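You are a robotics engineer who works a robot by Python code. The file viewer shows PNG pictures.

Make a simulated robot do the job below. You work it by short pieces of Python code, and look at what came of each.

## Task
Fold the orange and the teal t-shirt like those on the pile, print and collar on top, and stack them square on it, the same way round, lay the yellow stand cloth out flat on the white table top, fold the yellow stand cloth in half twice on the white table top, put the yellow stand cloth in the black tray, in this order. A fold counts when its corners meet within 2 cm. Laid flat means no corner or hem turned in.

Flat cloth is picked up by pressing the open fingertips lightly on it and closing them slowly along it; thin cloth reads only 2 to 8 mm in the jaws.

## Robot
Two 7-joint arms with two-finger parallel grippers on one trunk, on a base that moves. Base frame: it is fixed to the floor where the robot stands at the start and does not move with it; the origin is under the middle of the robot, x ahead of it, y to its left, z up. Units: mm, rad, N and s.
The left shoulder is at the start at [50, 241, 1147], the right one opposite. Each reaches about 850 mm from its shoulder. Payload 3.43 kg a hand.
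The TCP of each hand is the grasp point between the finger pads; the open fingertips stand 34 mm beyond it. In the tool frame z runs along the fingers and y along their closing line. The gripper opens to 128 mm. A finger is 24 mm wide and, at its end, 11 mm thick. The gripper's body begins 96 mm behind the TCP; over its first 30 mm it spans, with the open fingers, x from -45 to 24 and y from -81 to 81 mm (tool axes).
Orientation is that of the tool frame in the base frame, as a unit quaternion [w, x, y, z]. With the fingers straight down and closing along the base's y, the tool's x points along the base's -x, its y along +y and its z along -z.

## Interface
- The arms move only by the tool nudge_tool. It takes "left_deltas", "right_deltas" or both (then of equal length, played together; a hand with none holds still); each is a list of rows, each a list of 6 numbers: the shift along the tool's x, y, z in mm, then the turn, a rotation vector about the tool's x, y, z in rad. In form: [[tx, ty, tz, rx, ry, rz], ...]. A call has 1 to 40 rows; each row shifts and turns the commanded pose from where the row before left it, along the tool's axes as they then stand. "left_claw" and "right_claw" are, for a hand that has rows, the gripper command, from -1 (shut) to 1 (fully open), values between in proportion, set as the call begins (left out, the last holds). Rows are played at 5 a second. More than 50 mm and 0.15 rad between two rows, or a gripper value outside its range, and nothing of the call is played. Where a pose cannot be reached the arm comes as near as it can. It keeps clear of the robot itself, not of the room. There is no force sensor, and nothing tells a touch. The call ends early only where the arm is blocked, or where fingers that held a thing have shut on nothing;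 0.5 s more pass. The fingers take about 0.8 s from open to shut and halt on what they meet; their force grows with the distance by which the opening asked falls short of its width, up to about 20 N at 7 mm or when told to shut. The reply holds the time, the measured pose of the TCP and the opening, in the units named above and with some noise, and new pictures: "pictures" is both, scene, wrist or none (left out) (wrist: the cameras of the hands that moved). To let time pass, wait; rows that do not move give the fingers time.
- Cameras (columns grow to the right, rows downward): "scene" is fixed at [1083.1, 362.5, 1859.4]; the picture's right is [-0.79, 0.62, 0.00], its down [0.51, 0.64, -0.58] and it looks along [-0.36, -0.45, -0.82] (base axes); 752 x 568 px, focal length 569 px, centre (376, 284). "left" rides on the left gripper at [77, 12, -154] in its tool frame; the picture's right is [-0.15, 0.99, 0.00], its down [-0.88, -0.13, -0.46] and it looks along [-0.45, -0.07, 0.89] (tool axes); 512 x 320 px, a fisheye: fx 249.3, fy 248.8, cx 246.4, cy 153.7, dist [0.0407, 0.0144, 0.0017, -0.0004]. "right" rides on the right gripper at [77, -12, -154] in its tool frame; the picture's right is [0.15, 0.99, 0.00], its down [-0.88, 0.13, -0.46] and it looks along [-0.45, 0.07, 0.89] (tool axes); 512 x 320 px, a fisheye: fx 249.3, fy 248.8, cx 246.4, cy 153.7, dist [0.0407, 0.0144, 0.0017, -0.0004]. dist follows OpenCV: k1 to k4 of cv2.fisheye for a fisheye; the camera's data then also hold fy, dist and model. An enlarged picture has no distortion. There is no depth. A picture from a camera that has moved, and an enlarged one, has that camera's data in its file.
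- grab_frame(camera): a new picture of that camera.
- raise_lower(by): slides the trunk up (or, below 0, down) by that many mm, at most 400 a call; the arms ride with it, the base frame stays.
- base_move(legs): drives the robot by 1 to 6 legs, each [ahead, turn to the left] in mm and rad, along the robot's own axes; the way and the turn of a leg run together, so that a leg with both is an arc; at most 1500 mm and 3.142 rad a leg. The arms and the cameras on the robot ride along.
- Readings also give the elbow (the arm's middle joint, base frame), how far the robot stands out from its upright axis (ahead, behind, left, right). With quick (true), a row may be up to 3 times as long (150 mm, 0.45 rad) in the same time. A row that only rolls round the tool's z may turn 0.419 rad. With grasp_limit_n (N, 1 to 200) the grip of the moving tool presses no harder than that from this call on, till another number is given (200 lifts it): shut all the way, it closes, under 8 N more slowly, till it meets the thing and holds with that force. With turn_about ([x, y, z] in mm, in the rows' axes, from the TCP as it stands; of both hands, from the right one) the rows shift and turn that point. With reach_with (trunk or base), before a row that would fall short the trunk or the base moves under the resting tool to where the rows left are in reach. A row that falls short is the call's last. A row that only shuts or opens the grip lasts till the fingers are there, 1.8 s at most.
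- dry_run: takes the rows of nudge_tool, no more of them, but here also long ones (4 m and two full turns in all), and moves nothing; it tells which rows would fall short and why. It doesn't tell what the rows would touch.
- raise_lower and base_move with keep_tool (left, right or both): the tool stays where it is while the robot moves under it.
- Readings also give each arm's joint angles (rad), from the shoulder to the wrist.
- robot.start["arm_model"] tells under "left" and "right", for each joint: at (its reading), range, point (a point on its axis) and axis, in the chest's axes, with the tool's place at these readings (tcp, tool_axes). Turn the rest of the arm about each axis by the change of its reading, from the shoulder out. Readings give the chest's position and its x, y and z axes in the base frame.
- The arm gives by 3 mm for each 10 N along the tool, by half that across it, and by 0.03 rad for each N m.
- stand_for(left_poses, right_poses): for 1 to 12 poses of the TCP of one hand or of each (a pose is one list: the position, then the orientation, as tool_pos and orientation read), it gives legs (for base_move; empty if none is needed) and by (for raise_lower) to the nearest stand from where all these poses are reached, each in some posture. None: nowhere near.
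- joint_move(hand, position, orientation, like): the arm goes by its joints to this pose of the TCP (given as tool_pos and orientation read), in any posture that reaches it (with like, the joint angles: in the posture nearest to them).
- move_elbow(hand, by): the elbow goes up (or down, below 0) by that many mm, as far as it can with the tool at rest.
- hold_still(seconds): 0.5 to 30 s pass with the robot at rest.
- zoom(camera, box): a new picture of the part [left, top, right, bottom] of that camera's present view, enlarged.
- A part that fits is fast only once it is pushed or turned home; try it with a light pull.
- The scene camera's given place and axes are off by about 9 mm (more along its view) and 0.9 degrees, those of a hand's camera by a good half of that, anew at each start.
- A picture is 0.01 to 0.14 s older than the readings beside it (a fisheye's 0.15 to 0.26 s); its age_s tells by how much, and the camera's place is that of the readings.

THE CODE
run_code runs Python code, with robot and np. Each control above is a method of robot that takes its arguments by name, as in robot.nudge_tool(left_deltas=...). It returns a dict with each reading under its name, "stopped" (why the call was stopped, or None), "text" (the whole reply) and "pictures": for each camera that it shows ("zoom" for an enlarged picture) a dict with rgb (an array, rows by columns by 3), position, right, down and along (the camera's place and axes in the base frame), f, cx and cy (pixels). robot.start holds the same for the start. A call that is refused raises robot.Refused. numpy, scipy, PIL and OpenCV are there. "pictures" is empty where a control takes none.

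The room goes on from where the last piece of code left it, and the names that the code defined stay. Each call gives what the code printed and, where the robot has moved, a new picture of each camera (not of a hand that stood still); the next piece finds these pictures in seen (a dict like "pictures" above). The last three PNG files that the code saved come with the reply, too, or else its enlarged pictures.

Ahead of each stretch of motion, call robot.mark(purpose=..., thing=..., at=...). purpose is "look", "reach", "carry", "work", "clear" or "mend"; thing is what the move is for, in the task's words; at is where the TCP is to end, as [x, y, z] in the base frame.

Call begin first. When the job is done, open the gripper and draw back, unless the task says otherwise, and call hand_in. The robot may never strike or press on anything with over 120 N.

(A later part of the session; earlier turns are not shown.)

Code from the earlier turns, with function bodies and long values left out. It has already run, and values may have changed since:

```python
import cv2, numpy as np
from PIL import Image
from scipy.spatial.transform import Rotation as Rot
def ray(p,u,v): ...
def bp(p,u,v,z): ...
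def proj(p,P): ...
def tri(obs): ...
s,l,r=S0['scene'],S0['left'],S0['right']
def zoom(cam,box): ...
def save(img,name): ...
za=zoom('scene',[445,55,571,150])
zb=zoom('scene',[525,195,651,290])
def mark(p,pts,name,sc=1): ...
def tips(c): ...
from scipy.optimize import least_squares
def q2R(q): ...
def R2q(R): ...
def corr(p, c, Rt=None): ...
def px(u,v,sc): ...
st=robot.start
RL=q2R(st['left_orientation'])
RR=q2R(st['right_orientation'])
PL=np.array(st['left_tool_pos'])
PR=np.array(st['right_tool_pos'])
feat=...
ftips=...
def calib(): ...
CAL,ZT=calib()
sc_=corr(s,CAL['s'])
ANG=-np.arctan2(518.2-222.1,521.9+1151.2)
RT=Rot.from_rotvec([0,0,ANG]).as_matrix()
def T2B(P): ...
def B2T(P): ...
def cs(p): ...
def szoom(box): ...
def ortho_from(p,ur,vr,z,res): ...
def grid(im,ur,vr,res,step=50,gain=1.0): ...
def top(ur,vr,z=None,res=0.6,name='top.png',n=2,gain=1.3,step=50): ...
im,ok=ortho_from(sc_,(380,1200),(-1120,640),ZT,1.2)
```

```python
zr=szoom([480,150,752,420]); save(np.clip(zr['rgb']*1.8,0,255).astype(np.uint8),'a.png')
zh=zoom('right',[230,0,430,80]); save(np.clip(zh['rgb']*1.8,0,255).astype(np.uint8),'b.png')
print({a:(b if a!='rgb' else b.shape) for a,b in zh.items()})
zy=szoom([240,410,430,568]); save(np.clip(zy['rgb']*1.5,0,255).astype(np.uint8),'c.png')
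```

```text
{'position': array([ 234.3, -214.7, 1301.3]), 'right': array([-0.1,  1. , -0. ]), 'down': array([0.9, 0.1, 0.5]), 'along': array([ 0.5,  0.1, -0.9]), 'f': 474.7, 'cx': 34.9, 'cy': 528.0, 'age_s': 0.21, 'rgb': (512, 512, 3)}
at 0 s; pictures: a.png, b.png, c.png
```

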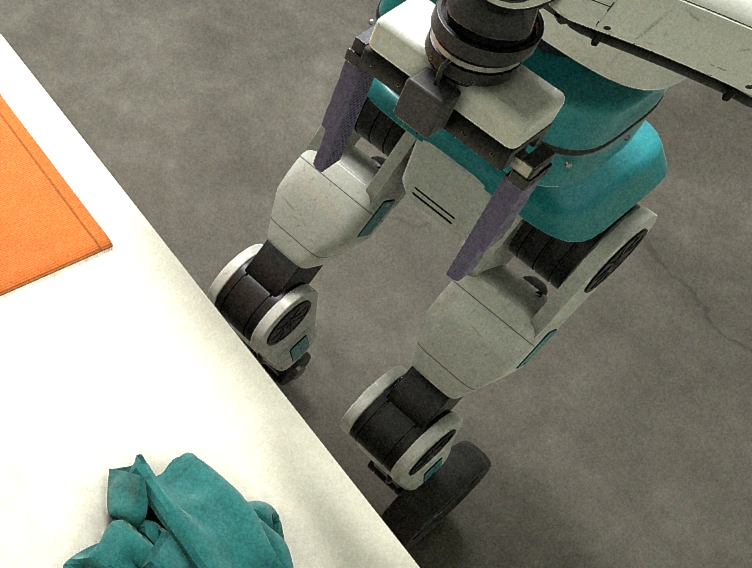

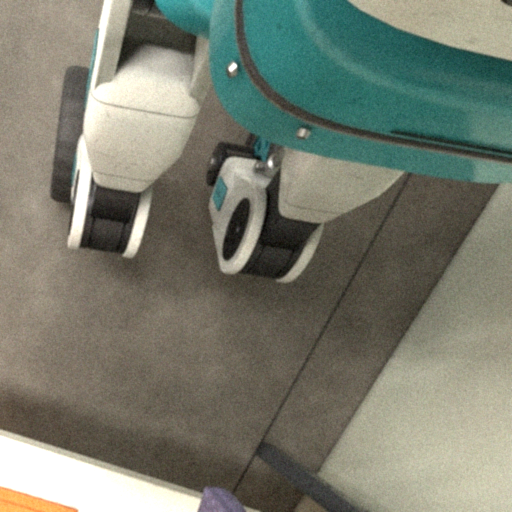

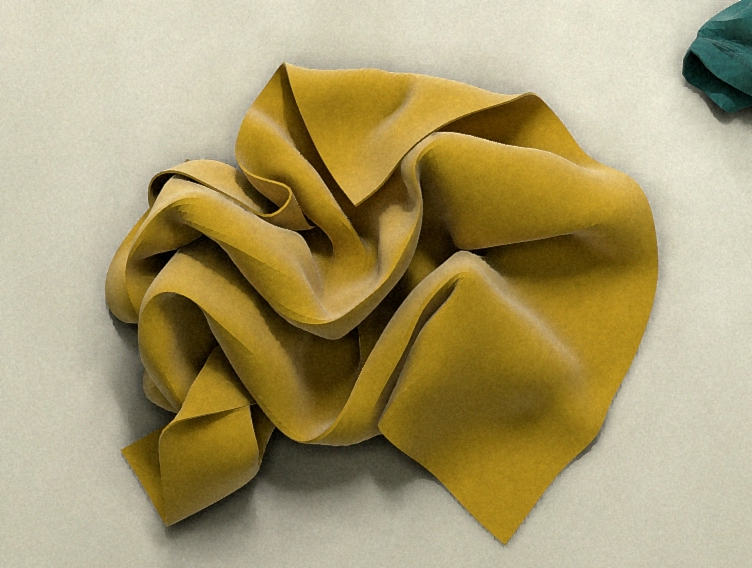

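```python
zhc=corr(zh,CAL['r'],RR)
mir=dict(zhc)
for k in('position','right','down','along'): mir[k]=np.array(zhc[k])*[1,-1,1]
print('knee',tri([(zr,289,322),(mir,237,232)]))
print('hip screw',tri([(zr,569,164),(mir,233,69)]))
for y in(100,150): 
    for uv in[(569,164),(620,255)]:
        o,d=ray(zr,*uv);print(o+d*(y-o[1])/d[1])
AM=robot.start['arm_model']
def fk(h,q,elb=False):
    m=AM[h];R=np.eye(3);t=np.zeros(3);pts=[]
    for i in range(7):
        a=np.array(m['axis'][i]);p=np.array(m['point'][i]);Ri=Rot.from_rotvec(a/np.linalg.norm(a)*(q[i]-m['at'][i])).as_matrix()
        pts.append(R@p+t)
        t=t+R@(p-Ri@p);R=R@Ri
    out=R@np.array(m['tcp'])+t,R@np.array(m['tool_axes']).T
    return out+(pts,) if elb else out
m=AM['left'];P=np.array(m['point']);print(np.linalg.norm(P[3]-P[1]),np.linalg.norm(P[5]-P[3]),np.linalg.norm(np.array(m['tcp'])-P[5]))
# table legs
rc=corr(r,CAL['r'],RR)
print('leg foot L',B2T(bp(rc,*px(718,232,2),0)),'R',B2T(bp(rc,*px(180,72,2),0)),B2T(bp(rc,*px(120,58,2),0)))
print(B2T([0,0,0]))
print(robot.stand_for(left_poses=[list(T2B([810,10,834]))+[0,0,1,0]],right_poses=[list(T2B([810,-460,834]))+[0,0,1,0]]))
```

```text
knee (array([119.2, -73.6, 420.9]), [np.float64(2.2), np.float64(2.2)])
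hip screw (array([114.9, 127.7, 947.4]), [np.float64(0.8), np.float64(0.8)])
[ -5.2 100.  836.1]
[-695.3  100.    94.4]
[ 205.   150.  1030.7]
[-351.7  150.   432.3]
310.64148145410326 300.6331152750808 236.0002754235681
leg foot L [468.9 554.3   0. ] R [  480.  -1038.2    -0. ] [  473.4 -1262.1     0. ]
[0. 0. 0.]
{'stopped': None, 'text': 'legs: [[0.0, -0.927], [375.0, 0.0], [0.0, 0.665]]\nby: 0.0', 'legs': [[0.0, -0.927], [375.0, 0.0], [0.0, 0.665]], 'by': 0.0, 'pictures': {}}
at 0 s; pictures: scene
```

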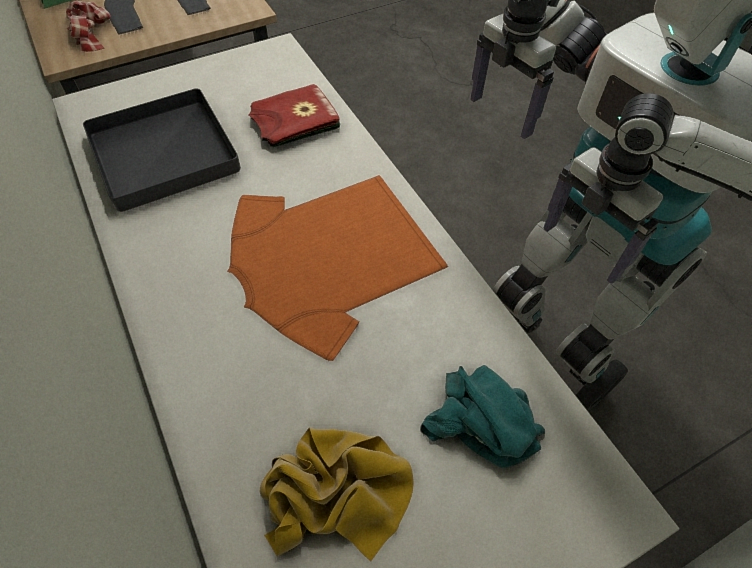

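```python
ST=dict(robot.start)
def upd(o):
    global ST
    if 'left_tool_pos' in o or 'right_tool_pos' in o: ST.update(o)
    if o.get('stopped'): print('STOPPED',o['stopped'])
    return o
def basepose():
    x,y,h=ST['robot x, y, heading'];p=B2T([x,y,0]);return p[0],p[1],h-ANG
def simlegs(legs,p=None):
    u,v,h=p or basepose();tr=[]
    for d,a in legs:
        for i in range(50):
            u+=d/50*np.cos(h+a/100);v+=d/50*np.sin(h+a/100);h+=a/50;tr.append((u,v,h))
    return np.array(tr)
def hipmax(tr):
    c=np.array([[135,130],[135,-130],[90,185],[90,-185],[-150,185],[-150,-185],[-280,120],[-280,-120]])
    return max((u+c[:,0]*np.cos(h)-c[:,1]*np.sin(h)).max() for u,v,h in tr)
a=np.radians(68);u0,v0,h0=basepose()
Lr=np.linalg.solve([[np.cos(a),np.sin(a)],[-np.sin(a),-(1-np.cos(a))]],[220-u0,-226-v0])
legs=[[0,float(-a-h0)],[float(Lr[0]),0],[float(Lr[1]*a),float(a)]]
tr=simlegs(legs);print(legs,tr[-1],hipmax(tr))
robot.mark(purpose='reach',thing='orange t-shirt',at=[float(x) for x in T2B([645,-117,1119])])
o=upd(robot.base_move(legs=legs));print(o['text']);print(basepose())
```

```text
[[0, -1.3649870384685419], [114.65607942875307, 0], [225.96794513456328, 1.1868238913561442]] [ 220. -226.   -0.] 355.0041443350952
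t: 7.7
left_tool_pos: [614.5, -229.9, 1119.1]
left_orientation: [0.0, 0.089, 0.996, 0.0]
left_opening: 127.8
left_joint angles: [2.192, 0.485, -1.728, 1.616, -1.019, 1.686, -2.021]
left_elbow: [518.0, 52.0, 1310.0]
right_tool_pos: [445.6, -516.4, 1147.1]
right_orientation: [0.001, 0.089, 0.996, 0.0]
right_opening: 127.8
right_joint angles: [2.609, 0.852, -1.936, 2.037, -0.792, 1.695, -2.035]
right_elbow: [257.0, -745.0, 1332.0]
trunk travel left (down, up): [-319.0, 82.0]
robot x, y, heading: [177.7, -261.1, -0.18]
stands out: [470.0, 280.0, 430.0, 530.0]
chest position: [174.7, -260.3, 1147.4]
chest axes: [[0.984, -0.1782, 0.0001], [0.1782, 0.984, 0.0001], [-0.0001, -0.0001, 1.0]]
(np.float64(220.48243724056914), np.float64(-226.1371151944291), np.float64(-0.004836852887602355))
at 8 s; pictures: scene, right, left
```

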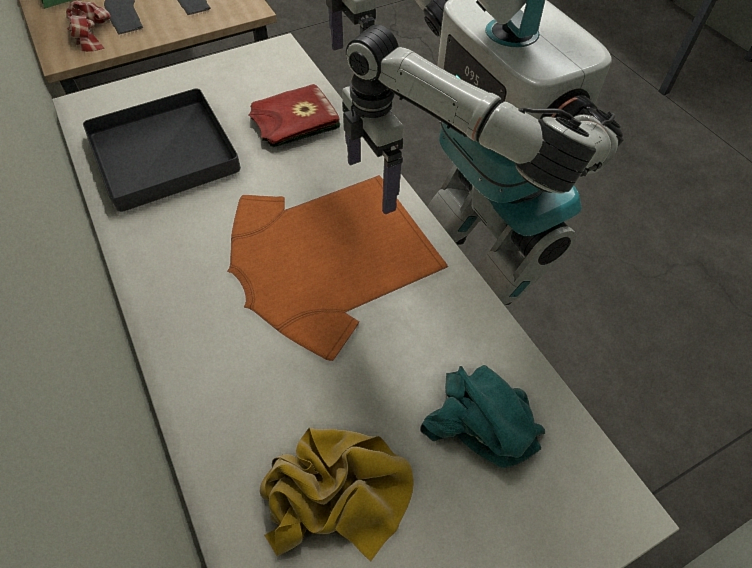

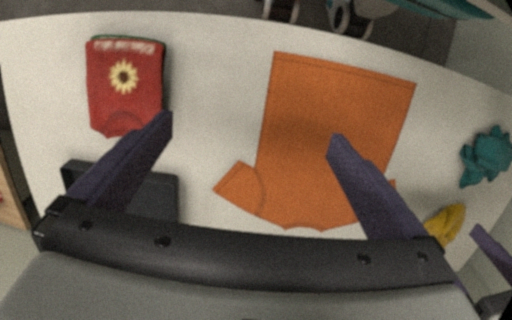

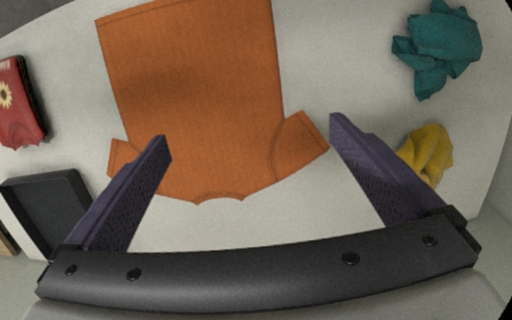

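```python
S1=dict(seen);R1={h:q2R(ST[h+'_orientation']) for h in('left','right')}
def ch(p,h,Rt=None): return corr(p,CAL[h[0]],q2R(ST[h+'_orientation']) if Rt is None else Rt)
shirt0=[[474,-59],[474,-393],[740,-394],[722,-432],[812,-487],[927,-277],[927,-171],[813,36],[722,-23],[738,-57]]
pts=[T2B([a,b,ZT+4]) for a,b in shirt0]
pile=[T2B([a,b,835]) for a,b in[(555,-682),(482,-600),(482,-772),(672,-775),(675,-598),(702,-630),(700,-727)]]
mark(ch(S1['left'],'left'),pts+pile,'a.png',3);mark(ch(S1['right'],'right'),pts+pile,'b.png',3)
zc=szoom([320,110,440,225]);RLx=R1['left'];PLx=np.array(ST['left_tool_pos'])
mark(zc,[PLx+RLx@np.array([12*a,65.3*b,32]) for a in(-1,1) for b in(-1,1)],'c.png',2)
```

```text
at 8 s; pictures: a.png, b.png, c.png
```

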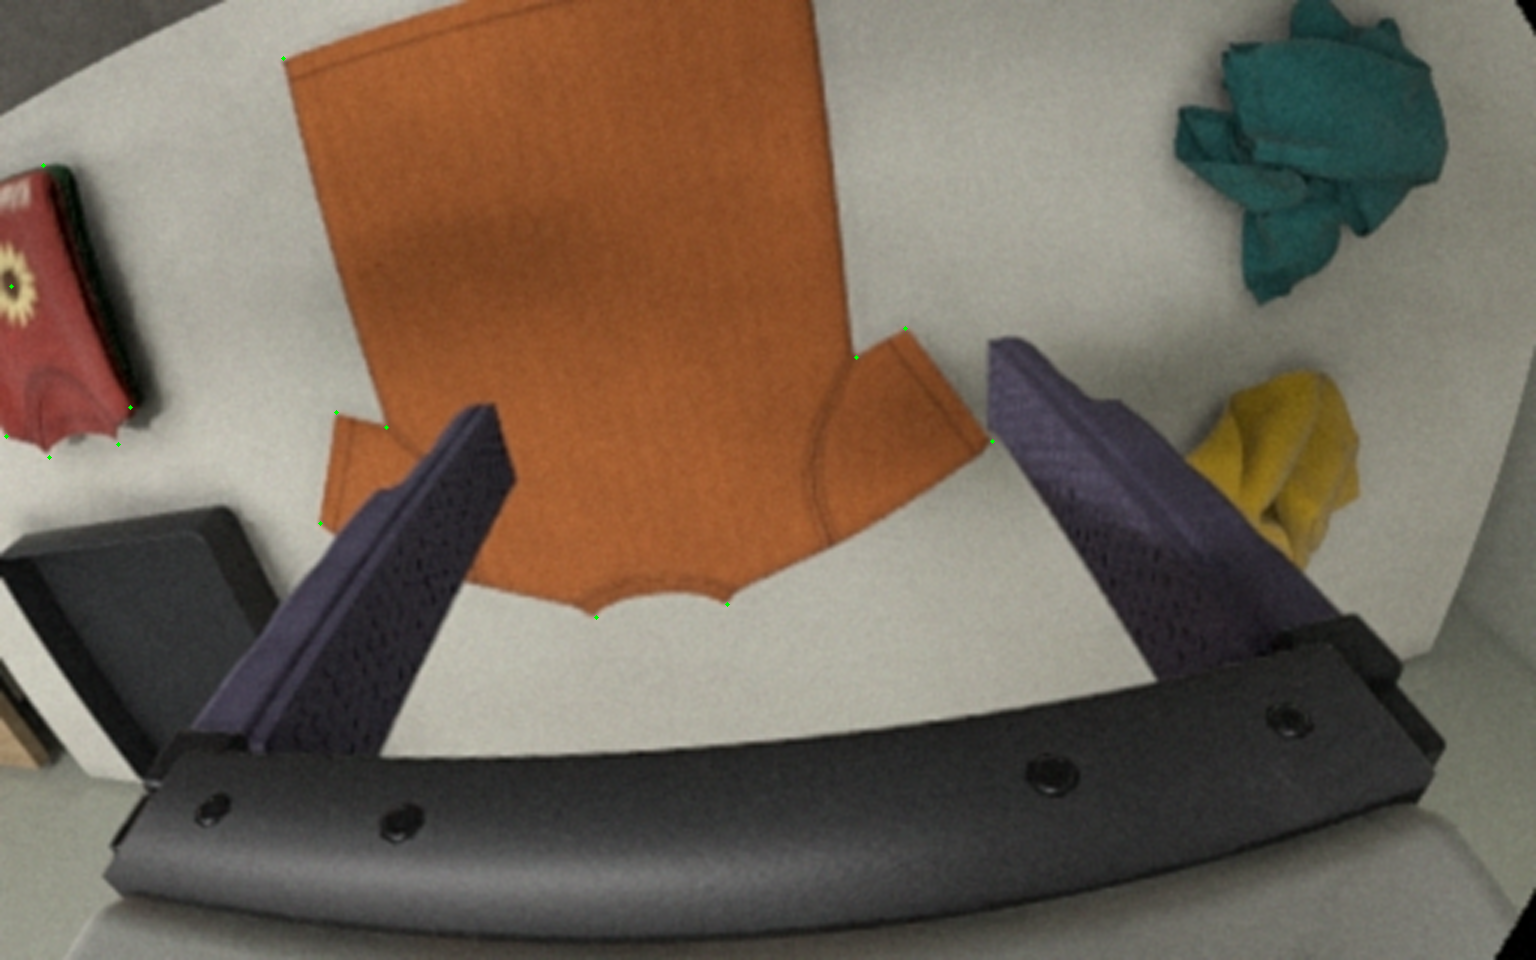

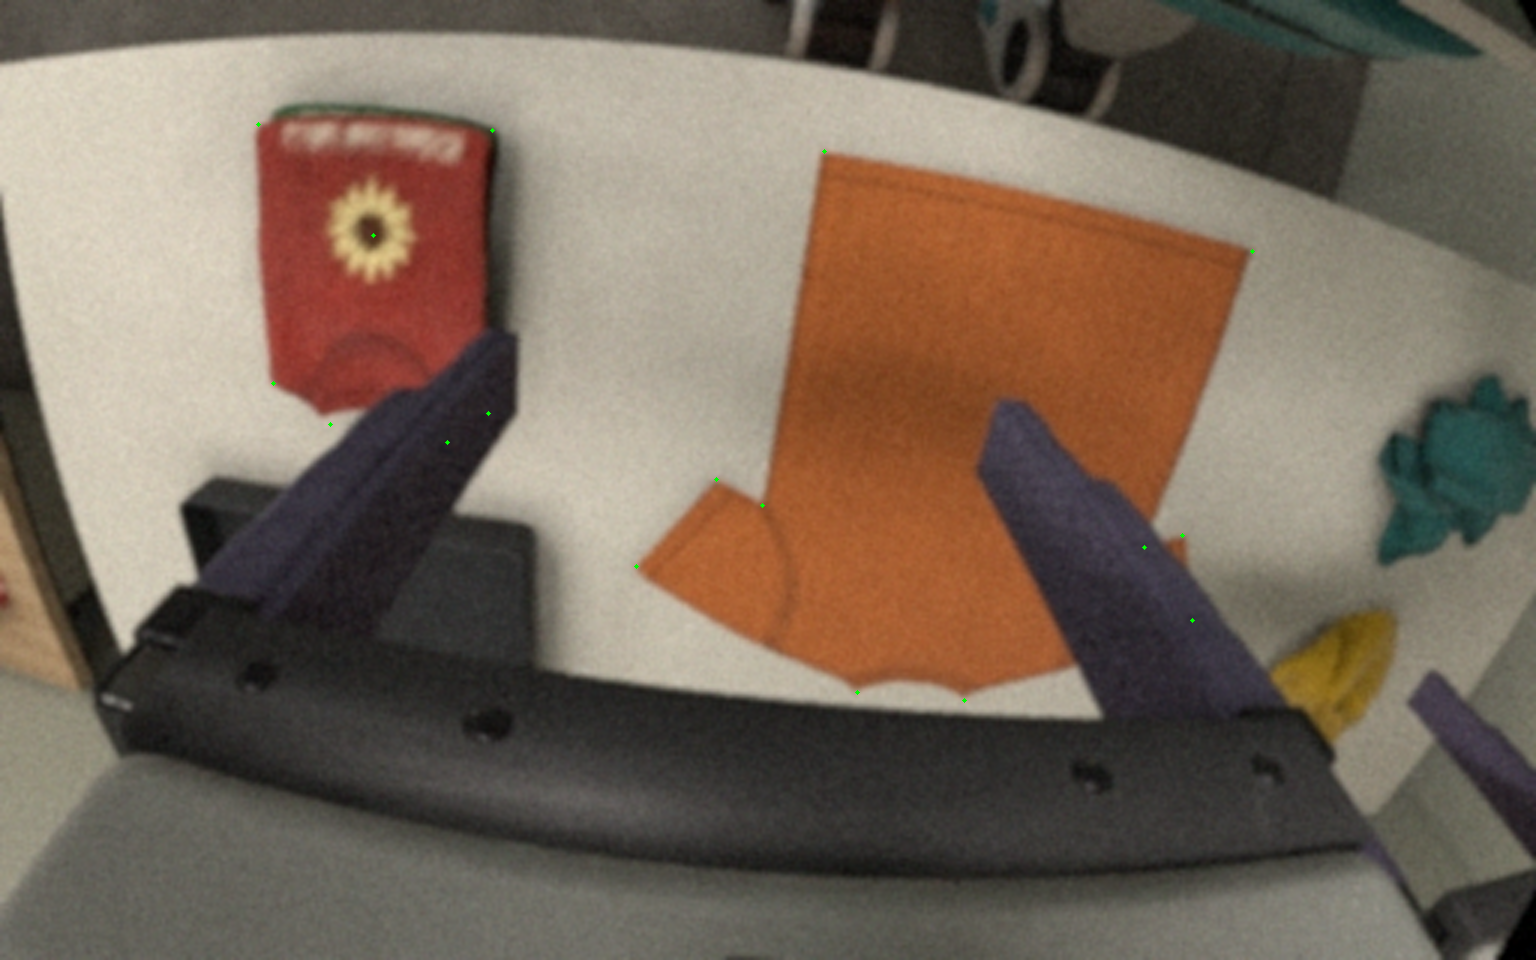

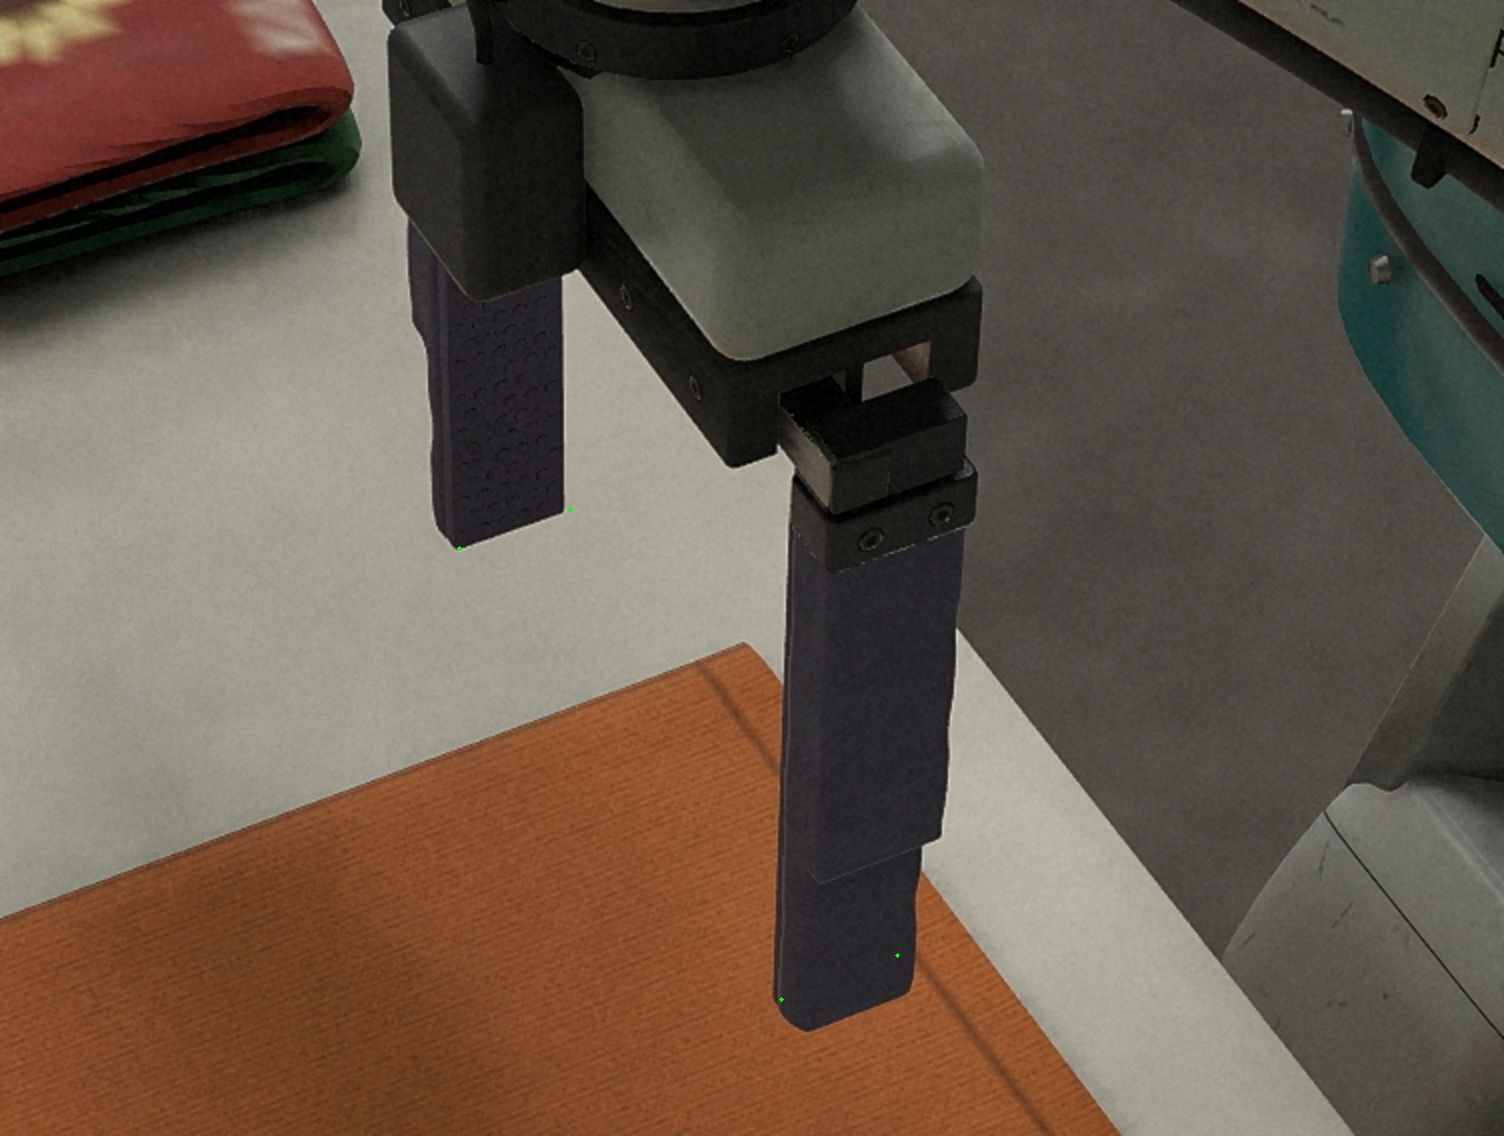

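```python
from scipy.interpolate import PchipInterpolator
TIP=33.
R0=np.diag([-1.,1,-1])
def ori(yaw=0,lean=0,ldir=0):
    # table axes; degrees; the hand's body leans by `lean` towards heading `ldir` (0 = away from robot, 90 = left)
    d=np.array([np.cos(np.radians(ldir)),np.sin(np.radians(ldir)),0])
    return Rot.from_rotvec(np.cross([0,0,1],d)*np.radians(lean)).as_matrix()@Rot.from_euler('z',yaw,degrees=True).as_matrix()@R0
def meas(h):
    R=RT.T@q2R(ST[h+'_orientation']);return B2T(ST[h+'_tool_pos'])+R[:,2]*TIP,R
CMD={}
def sync(hs=('left','right')):
    for h in hs: CMD[h]=meas(h)
sync()
def path(h,wps,start=None):
    # wps: list of (row number, tip xyz, R or None)
    p0,Ra=start or CMD[h];ts=[0];P=[p0];Rs=[Ra]
    for t,p,R in wps: ts.append(t);P.append(P[-1] if p is None else np.array(p,float));Rs.append(Rs[-1] if R is None else R)
    n=int(ts[-1]);tt=np.arange(1,n+1);P=np.array(P)
    tx=np.r_[-1,ts,ts[-1]+1]
    pos=PchipInterpolator(tx,np.vstack([P[0],P,P[-1]]))(tt)
    out=[]
    for t,p in zip(tt,pos):
        i=min(np.searchsorted(ts,t,side='left'),len(ts)-1);f=(t-ts[i-1])/(ts[i]-ts[i-1])
        out.append((p,Rs[i-1]@Rot.from_rotvec(Rot.from_matrix(Rs[i-1].T@Rs[i]).as_rotvec()*f).as_matrix()))
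    return out
def rows_of(h,poses,start=None):
    p,R=start or CMD[h];rows=[]
    for q,Q in poses:
        d=R.T@((q-Q[:,2]*TIP)-(p-R[:,2]*TIP));w=Rot.from_matrix(R.T@Q).as_rotvec()
        rows.append([float(x) for x in np.r_[d,w]]);p,R=q,Q
    return rows
def claw(o): return float(np.clip(o/64-1,-1,1))
def show(hs=('left','right')):
    for h in hs:
        p,R=meas(h);c,C=CMD[h]
        print(h,'tip',p,'err',p-c,'ang %.1f'%np.degrees(Rot.from_matrix(C.T@R).magnitude()),'open',ST[h+'_opening'],'q',[round(x,2) for x in ST[h+'_joint angles']])
def go(L=None,R=None,lo=None,ro=None,dry=False,quiet=False,raw=False,**kw):
    ps={h:(w if raw else path(h,w)) for h,w in(('left',L),('right',R)) if w is not None}
    n=max(len(v) for v in ps.values());args={}
    for h in ps:
        ps[h]=ps[h]+[ps[h][-1]]*(n-len(ps[h]));args[h+'_deltas']=rows_of(h,ps[h])
    mx=[(round(max(np.linalg.norm(r[:3]) for r in v)),round(max(np.linalg.norm(r[3:]) for r in v),3)) for v in args.values()]
    if dry:
        print('max step',mx);o=robot.dry_run(**args);print(o['text']);return o
    if lo is not None:args['left_claw']=claw(lo)
    if ro is not None:args['right_claw']=claw(ro)
    o=upd(robot.nudge_tool(**args,**kw))
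    for h in ps: CMD[h]=ps[h][-1]
    if o.get('stopped') or 'short' in o['text']: print(o['text'])
    if not quiet: show(ps.keys())
    return o
def mk(purpose,thing,tip): robot.mark(purpose=purpose,thing=thing,at=[float(x) for x in T2B(tip)+[0,0,TIP]])
show()
Z=ZT
# left fold: cuff normal (outwards) is (-0.55,0.83): yaw +33
gS=np.array([797,24])+np.array([.55,-.83])*14; gH=np.array([497,-59-14])
go(L=[(2,[*gS,Z+60],ori(33)),(3,[*gS,Z],None),(4,[800,-130,Z+150],ori(0)),(5,[803,-275,Z+15],ori(-33,20,-124))],
   R=[(2,[*gH,Z+60],ori(0)),(3,[*gH,Z],None),(4,[497,-137,Z+60],None),(5,[497,-195,Z+10],ori(0,25,-90))],dry=True);
```

```text
left tip [ 645.2 -119.3 1086.1] err [0. 0. 0.] ang 0.0 open 127.8 q [2.19, 0.48, -1.73, 1.62, -1.02, 1.69, -2.02]
right tip [ 528.8 -430.8 1114.1] err [0. 0. 0.] ang 0.0 open 127.8 q [2.61, 0.85, -1.94, 2.04, -0.79, 1.7, -2.04]
max step [(207, np.float64(0.671)), (233, np.float64(0.436))]
left hand would fall short: row 5 (row 5: the arm would meet the robot's body; short by 41.0 mm and 0.14 rad; no clear posture reaches the last pose from here; it does with the base 100.0 mm ahead and 0.0 to the left; it does with the tool turned by [-0.175, -0.175, -0.087] rad about the base axes; with reach_with the robot looks for a place from which the rows are in reach)
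at 8 s; pictures: scene
```

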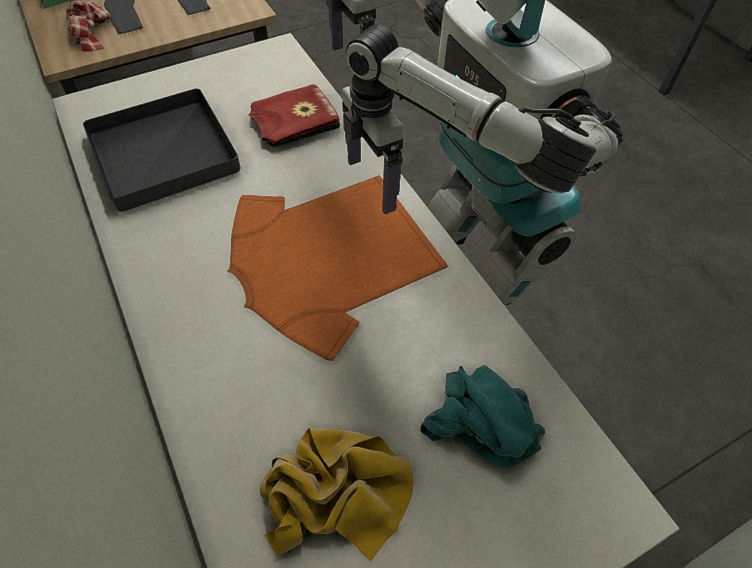

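```python
for lean,ld in[(20,-150),(25,-160),(30,-150),(20,180),(30,180),(35,-160),(30,-170)]:
    print(lean,ld)
    go(L=[(2,[*gS,Z+60],ori(33)),(3,[*gS,Z],None),(4,[800,-130,Z+150],ori(0)),(5,[803,-275,Z+15],ori(-33,lean,ld))],
   R=[(2,[*gH,Z+60],ori(0)),(3,[*gH,Z],None),(4,[497,-137,Z+60],None),(5,[497,-195,Z+10],ori(0,25,-90))],dry=True);
```

```text
20 -150
max step [(207, np.float64(0.671)), (233, np.float64(0.436))]
every row is in reach
25 -160
max step [(207, np.float64(0.719)), (233, np.float64(0.436))]
every row is in reach
30 -150
max step [(207, np.float64(0.773)), (233, np.float64(0.436))]
every row is in reach
20 180
max step [(207, np.float64(0.671)), (233, np.float64(0.436))]
every row is in reach
30 180
max step [(207, np.float64(0.773)), (233, np.float64(0.436))]
every row is in reach
35 -160
max step [(207, np.float64(0.833)), (233, np.float64(0.436))]
every row is in reach
30 -170
max step [(207, np.float64(0.773)), (233, np.float64(0.436))]
every row is in reach
at 8 s; pictures: scene
```

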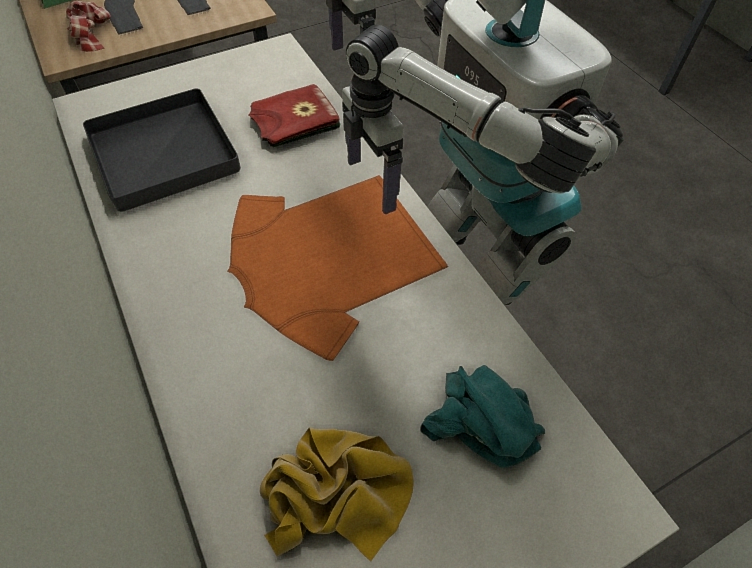

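```python
nS=np.array([.55,-.835]);gS=np.array([793,22.5])+nS*27; gH=np.array([494,-59-26])
mk('reach','orange t-shirt',[*gS,Z+14])
o=go(L=[(8,[gS[0]-15,gS[1]-10,Z+100],ori(30)),(13,[*gS,Z+16],ori(33))],R=[(9,[gH[0],gH[1]-25,Z+90],ori(0)),(13,[*gH,Z+16],ori(0))],lo=38,ro=36)
print(o['text'])
```

```text
Traceback (most recent call last):
  File "code12", line 4, in <module>
    o=go(L=[(8,[gS[0]-15,gS[1]-10,Z+100],ori(30)),(13,[*gS,Z+16],ori(33))],R=[(9,[gH[0],gH[1]-25,Z+90],ori(0)),(13,[*gH,Z+16],ori(0))],lo=38,ro=36)
  File "code10", line 48, in go
    o=upd(robot.nudge_tool(**args,**kw))
          ~~~~~~~~~~~~~~~~^^^^^^^^^^^^^
Refused: row 4 steps farther than a row can; nothing moved
at 8 s; pictures: scene
```

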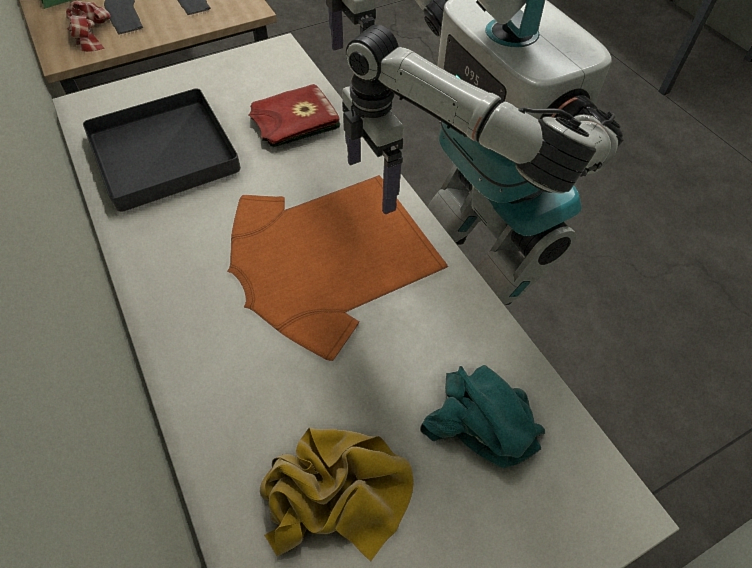

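```python
def go(L=None,R=None,lo=None,ro=None,dry=False,quiet=False,raw=False,vmax=48,wmax=.145,**kw):
    W={h:w for h,w in(('left',L),('right',R)) if w is not None};k=1.
    while True:
        ps={h:(list(w) if raw else path(h,[(int(np.ceil(t*k-1e-9)),p,Q) for t,p,Q in w])) for h,w in W.items()}
        n=max(len(v) for v in ps.values());args={}
        for h in ps:
            ps[h]=ps[h]+[ps[h][-1]]*(n-len(ps[h]));args[h+'_deltas']=rows_of(h,ps[h])
        mv=max(np.linalg.norm(r[:3]) for v in args.values() for r in v);mw=max(np.linalg.norm(r[3:]) for v in args.values() for r in v)
        if raw or dry=='coarse' or (mv<=vmax and mw<=wmax): break
        k*=1.05
    if dry:
        sub=int(np.ceil(n/40))
        if sub>1: args={h+'_deltas':rows_of(h,ps[h][::-1][::sub][::-1]) for h in ps}
        o=robot.dry_run(**args);print('rows',n,'max step %.0f %.3f'%(mv,mw),o['text']);return o
    cl={}
    if lo is not None:cl['left_claw']=claw(lo)
    if ro is not None:cl['right_claw']=claw(ro)
    for i in range(0,n,40):
        o=upd(robot.nudge_tool(**{a:v[i:i+40] for a,v in args.items()},**cl,**kw))
        for h in ps: CMD[h]=ps[h][min(i+40,n)-1]
        if o.get('stopped') or 'short' in o['text']: print(o['text']);break
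    if not quiet: print('t',ST['t'],'rows',n);show(ps.keys())
    return o
o=go(L=[(8,[gS[0]-15,gS[1]-10,Z+100],ori(30)),(12,[*gS,Z+16],ori(33))],R=[(9,[gH[0],gH[1]-25,Z+90],ori(0)),(12,[*gH,Z+16],ori(0))],lo=38,ro=36)
print(o['text'])
```

```text
t 12.1 rows 16
left tip [807.8  -0.1 813.8] err [-0.1 -0.1 -0.1] ang 0.3 open 38.1 q [1.66, 0.47, -1.99, 1.08, -1.31, 1.28, -2.01]
right tip [494.1 -84.8 813.7] err [ 0.1  0.2 -0.2] ang 0.2 open 35.4 q [1.73, -0.29, -1.89, 1.62, -1.43, 1.21, -1.28]
t: 12.1
left_tool_pos: [795.5, -140.8, 846.8]
left_orientation: [-0.002, -0.197, 0.98, -0.001]
left_opening: 38.1
left_joint angles: [1.658, 0.469, -1.988, 1.08, -1.312, 1.279, -2.011]
left_elbow: [569.0, 39.0, 1164.0]
right_tool_pos: [471.8, -169.5, 846.7]
right_orientation: [-0.001, 0.087, 0.996, -0.001]
right_opening: 35.4
right_joint angles: [1.728, -0.295, -1.885, 1.618, -1.426, 1.21, -1.285]
right_elbow: [484.0, -451.0, 1187.0]
left joints allow a turn about the tool's z of: [0.873, -5.061]
right joints allow a turn about the tool's z of: [0.698, -1.745]
trunk travel left (down, up): [-319.0, 82.0]
robot x, y, heading: [177.9, -261.2, -0.178]
stands out: [640.0, 280.0, 440.0, 300.0]
chest position: [175.0, -260.3, 1147.1]
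chest axes: [[0.9841, -0.1779, 0.0], [0.1779, 0.9841, 0.0], [0.0, 0.0, 1.0]]
at 12 s; pictures: scene, right, left
```

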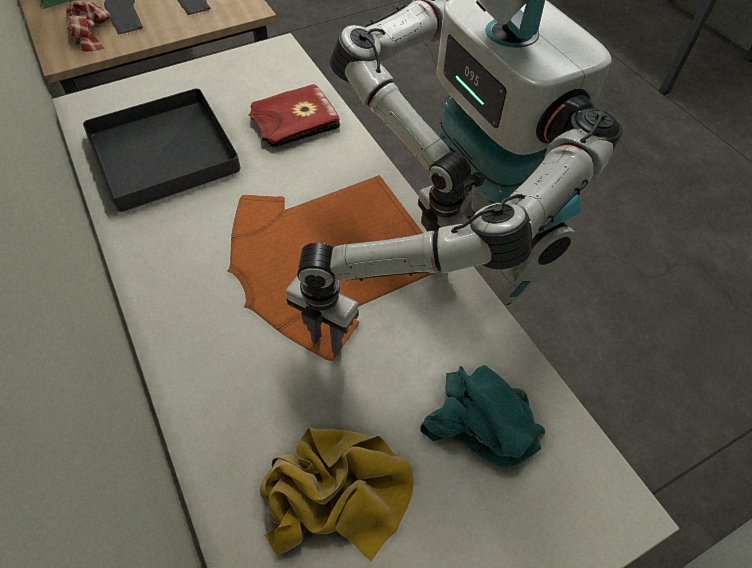

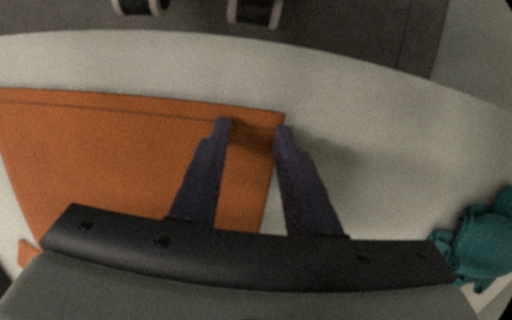

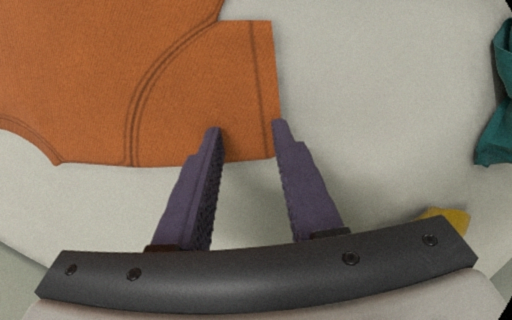

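```python
def touch(hs,z0,step=2.,thr=.7,zmin=None):
    act=list(hs);z={h:z0 for h in hs};first=True
    while act:
        kw={h[0].upper():[(3 if first else 1,[*CMD[h][0][:2],z[h]],None)] for h in act}
        go(**kw,quiet=True);first=False
        for h in list(act):
            e=meas(h)[0][2]-CMD[h][0][2];print(h,'cmd %.1f meas %.1f'%(z[h],meas(h)[0][2]))
            if e>thr or (zmin is not None and z[h]-step<zmin): act.remove(h)
            z[h]-=step
touch(['left','right'],805,2.,.7,794)
show()
```

```text
left cmd 805.0 meas 805.4
right cmd 805.0 meas 805.1
left cmd 803.0 meas 804.0
right cmd 803.0 meas 804.0
left tip [808.1  -0.  804. ] err [ 0.3 -0.   1. ] ang 0.3 open 38.1 q [1.64, 0.46, -1.99, 1.07, -1.32, 1.26, -2.01]
right tip [494. -85. 804.] err [-0.  0.  1.] ang 0.2 open 35.4 q [1.71, -0.3, -1.9, 1.61, -1.44, 1.19, -1.28]
at 14 s; pictures: scene, right, left
```

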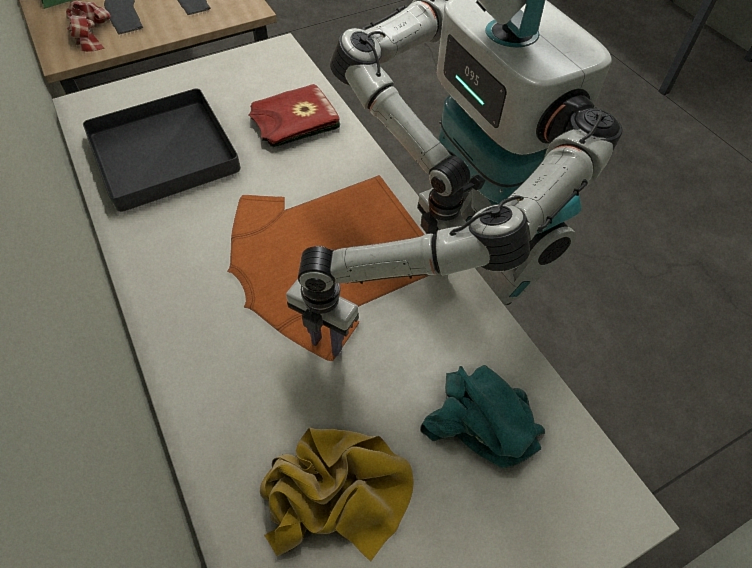

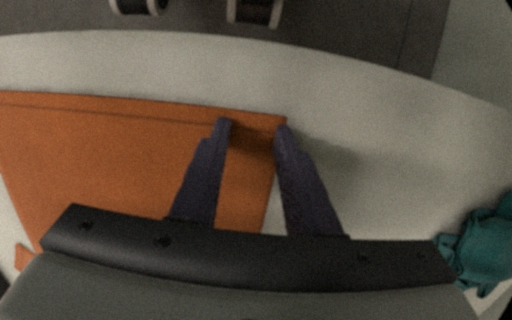

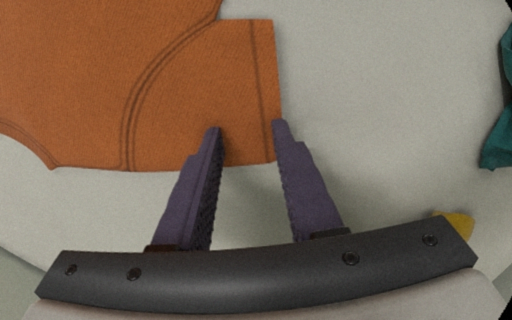

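```python
go(L=[(1,[*gS,802.2],None)],R=[(1,[*gH,802.2],None)])
if min(meas(h)[0][2] for h in CMD)>803.1:
    t0=ST['t']
    o=go(L=[(1,None,None),(5,[*(gS+nS*14),802.2],None)],R=[(1,None,None),(5,[gH[0],gH[1]-13,802.2],None)],lo=0,ro=0,grasp_limit_n=6)
    print(ST['t']-t0)
```

```text
t 13.9 rows 1
left tip [808.   -0.1 803.8] err [ 0.2 -0.   1.6] ang 0.3 open 38.1 q [1.64, 0.46, -1.99, 1.07, -1.32, 1.26, -2.01]
right tip [494.  -85.  803.8] err [-0.   0.   1.6] ang 0.2 open 35.4 q [1.71, -0.3, -1.91, 1.61, -1.44, 1.19, -1.28]
t 17.8 rows 5
left tip [815.6 -11.3 803.7] err [0.  0.4 1.5] ang 0.3 open 4.4 q [1.63, 0.42, -1.98, 1.02, -1.32, 1.27, -2.02]
right tip [493.7 -96.4 803.9] err [-0.3  1.6  1.7] ang 0.4 open 5.1 q [1.72, -0.26, -1.91, 1.66, -1.45, 1.18, -1.27]
3.9000000000000004
at 18 s; pictures: scene, right, left
```

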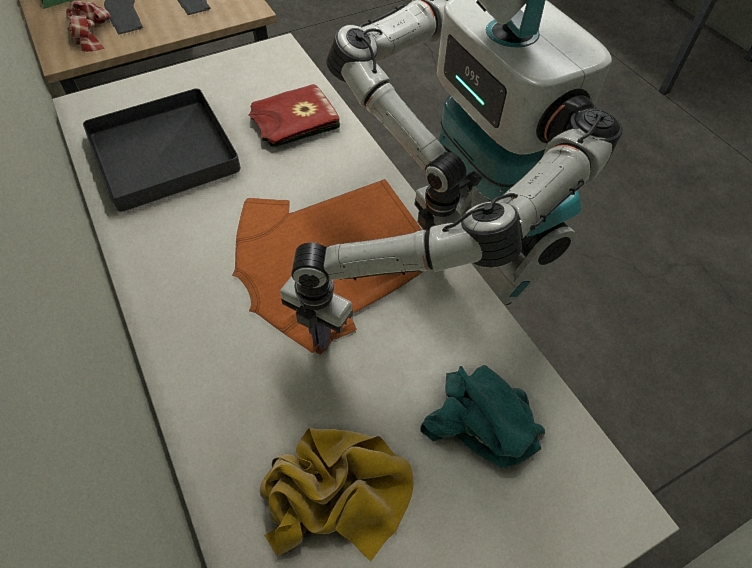

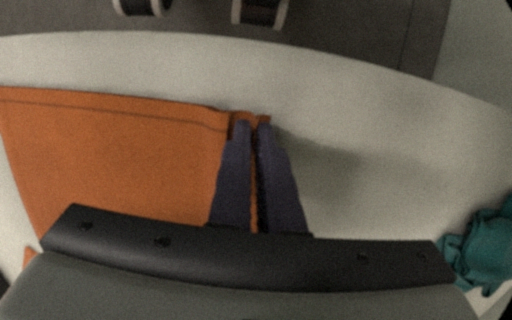

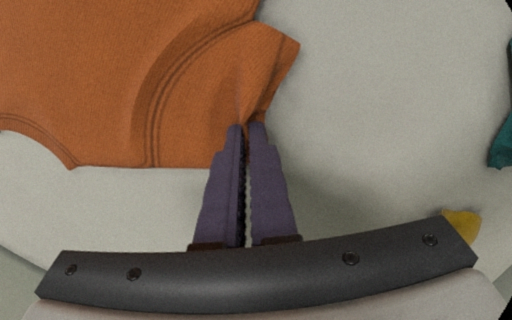

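```python
def hz(h,box): return ch(zoom(h,box),h)
def htop(h,ur,vr,z=None,res=.6,name='h.png',gain=1.2,step=50):
    p=ch(robot.grab_frame(camera=h)['pictures'][h],h)
    im,ok=ortho_from(p,ur,vr,ZT+4 if z is None else z,res);save(grid(im,ur,vr,res,step,gain),name)
top((420,980),(-560,100),name='a.png');
save(hz('right',[170,60,330,200])['rgb'],'b.png')
save(np.clip(szoom([260,270,386,365])['rgb']*1.5,0,255).astype(np.uint8),'c.png')
```

```text
at 18 s; pictures: a.png, b.png, c.png
```

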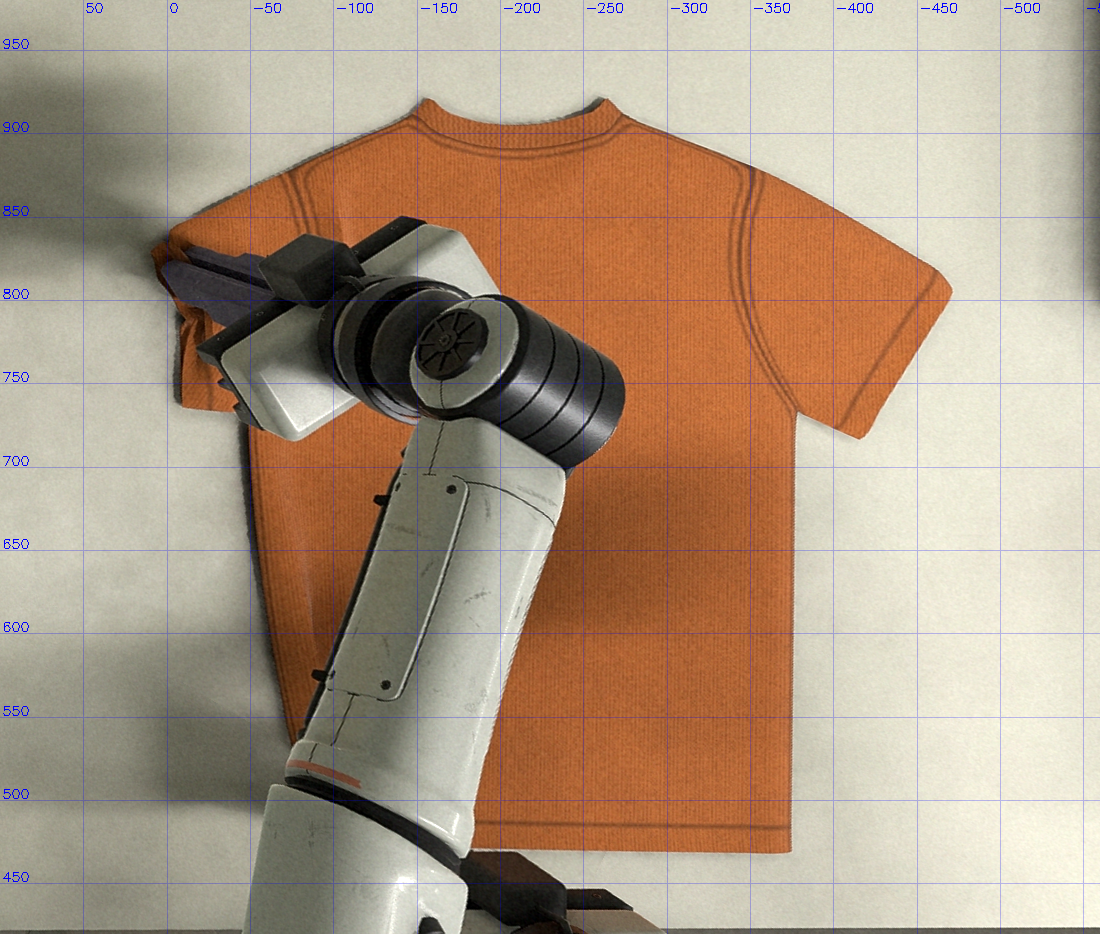

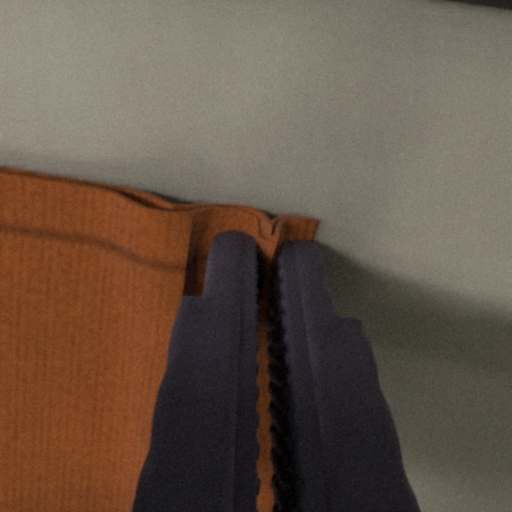

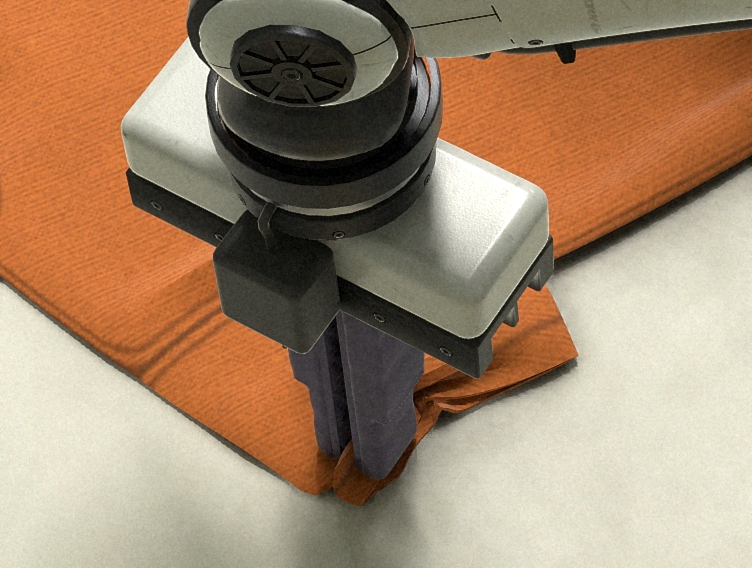

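```python
def arc(p0,p1,hgt,Ra,Rb,n,t0=0,m=6):
    p0=np.array(p0,float);p1=np.array(p1,float);w=[]
    rv=Rot.from_matrix(Ra.T@Rb).as_rotvec()
    for i in range(1,m+1):
        f=i/m;th=np.pi*f;p=p0+(p1-p0)*(1-np.cos(th))/2;p[2]+=hgt*np.sin(th)
        w.append((t0+int(round(n*f)),p,Ra@Rot.from_rotvec(rv*f).as_matrix()))
    return w
pL=CMD['left'][0].copy();pR=CMD['right'][0].copy()
Lw=arc(pL,[812,-233,819],98,ori(33),ori(-30,33,-140),18)
Rw=arc(pR,[491,-149,821],28,ori(0),ori(0,45,-90),18)
o=go(L=Lw,R=Rw,dry=True)
if 'every row' in o['text']:
    mk('work','orange t-shirt',[812,-233,819]);go(L=Lw,R=Rw,grasp_limit_n=12)
    top((420,980),(-560,100),name='a.png');
```

```text
rows 18 max step 22 0.068 every row is in reach
t 21.9 rows 18
left tip [ 811.7 -233.5  818.9] err [-0.3 -0.5 -0.1] ang 0.2 open 3.7 q [1.63, -0.26, -2.1, 0.96, -1.76, 1.37, -2.36]
right tip [ 491.4 -148.7  820.2] err [ 0.4  0.3 -0.8] ang 0.3 open 4.4 q [1.47, 0.56, -2.02, 2.27, -2.3, 0.51, -1.13]
at 22 s; pictures: scene, right, left, a.png
```

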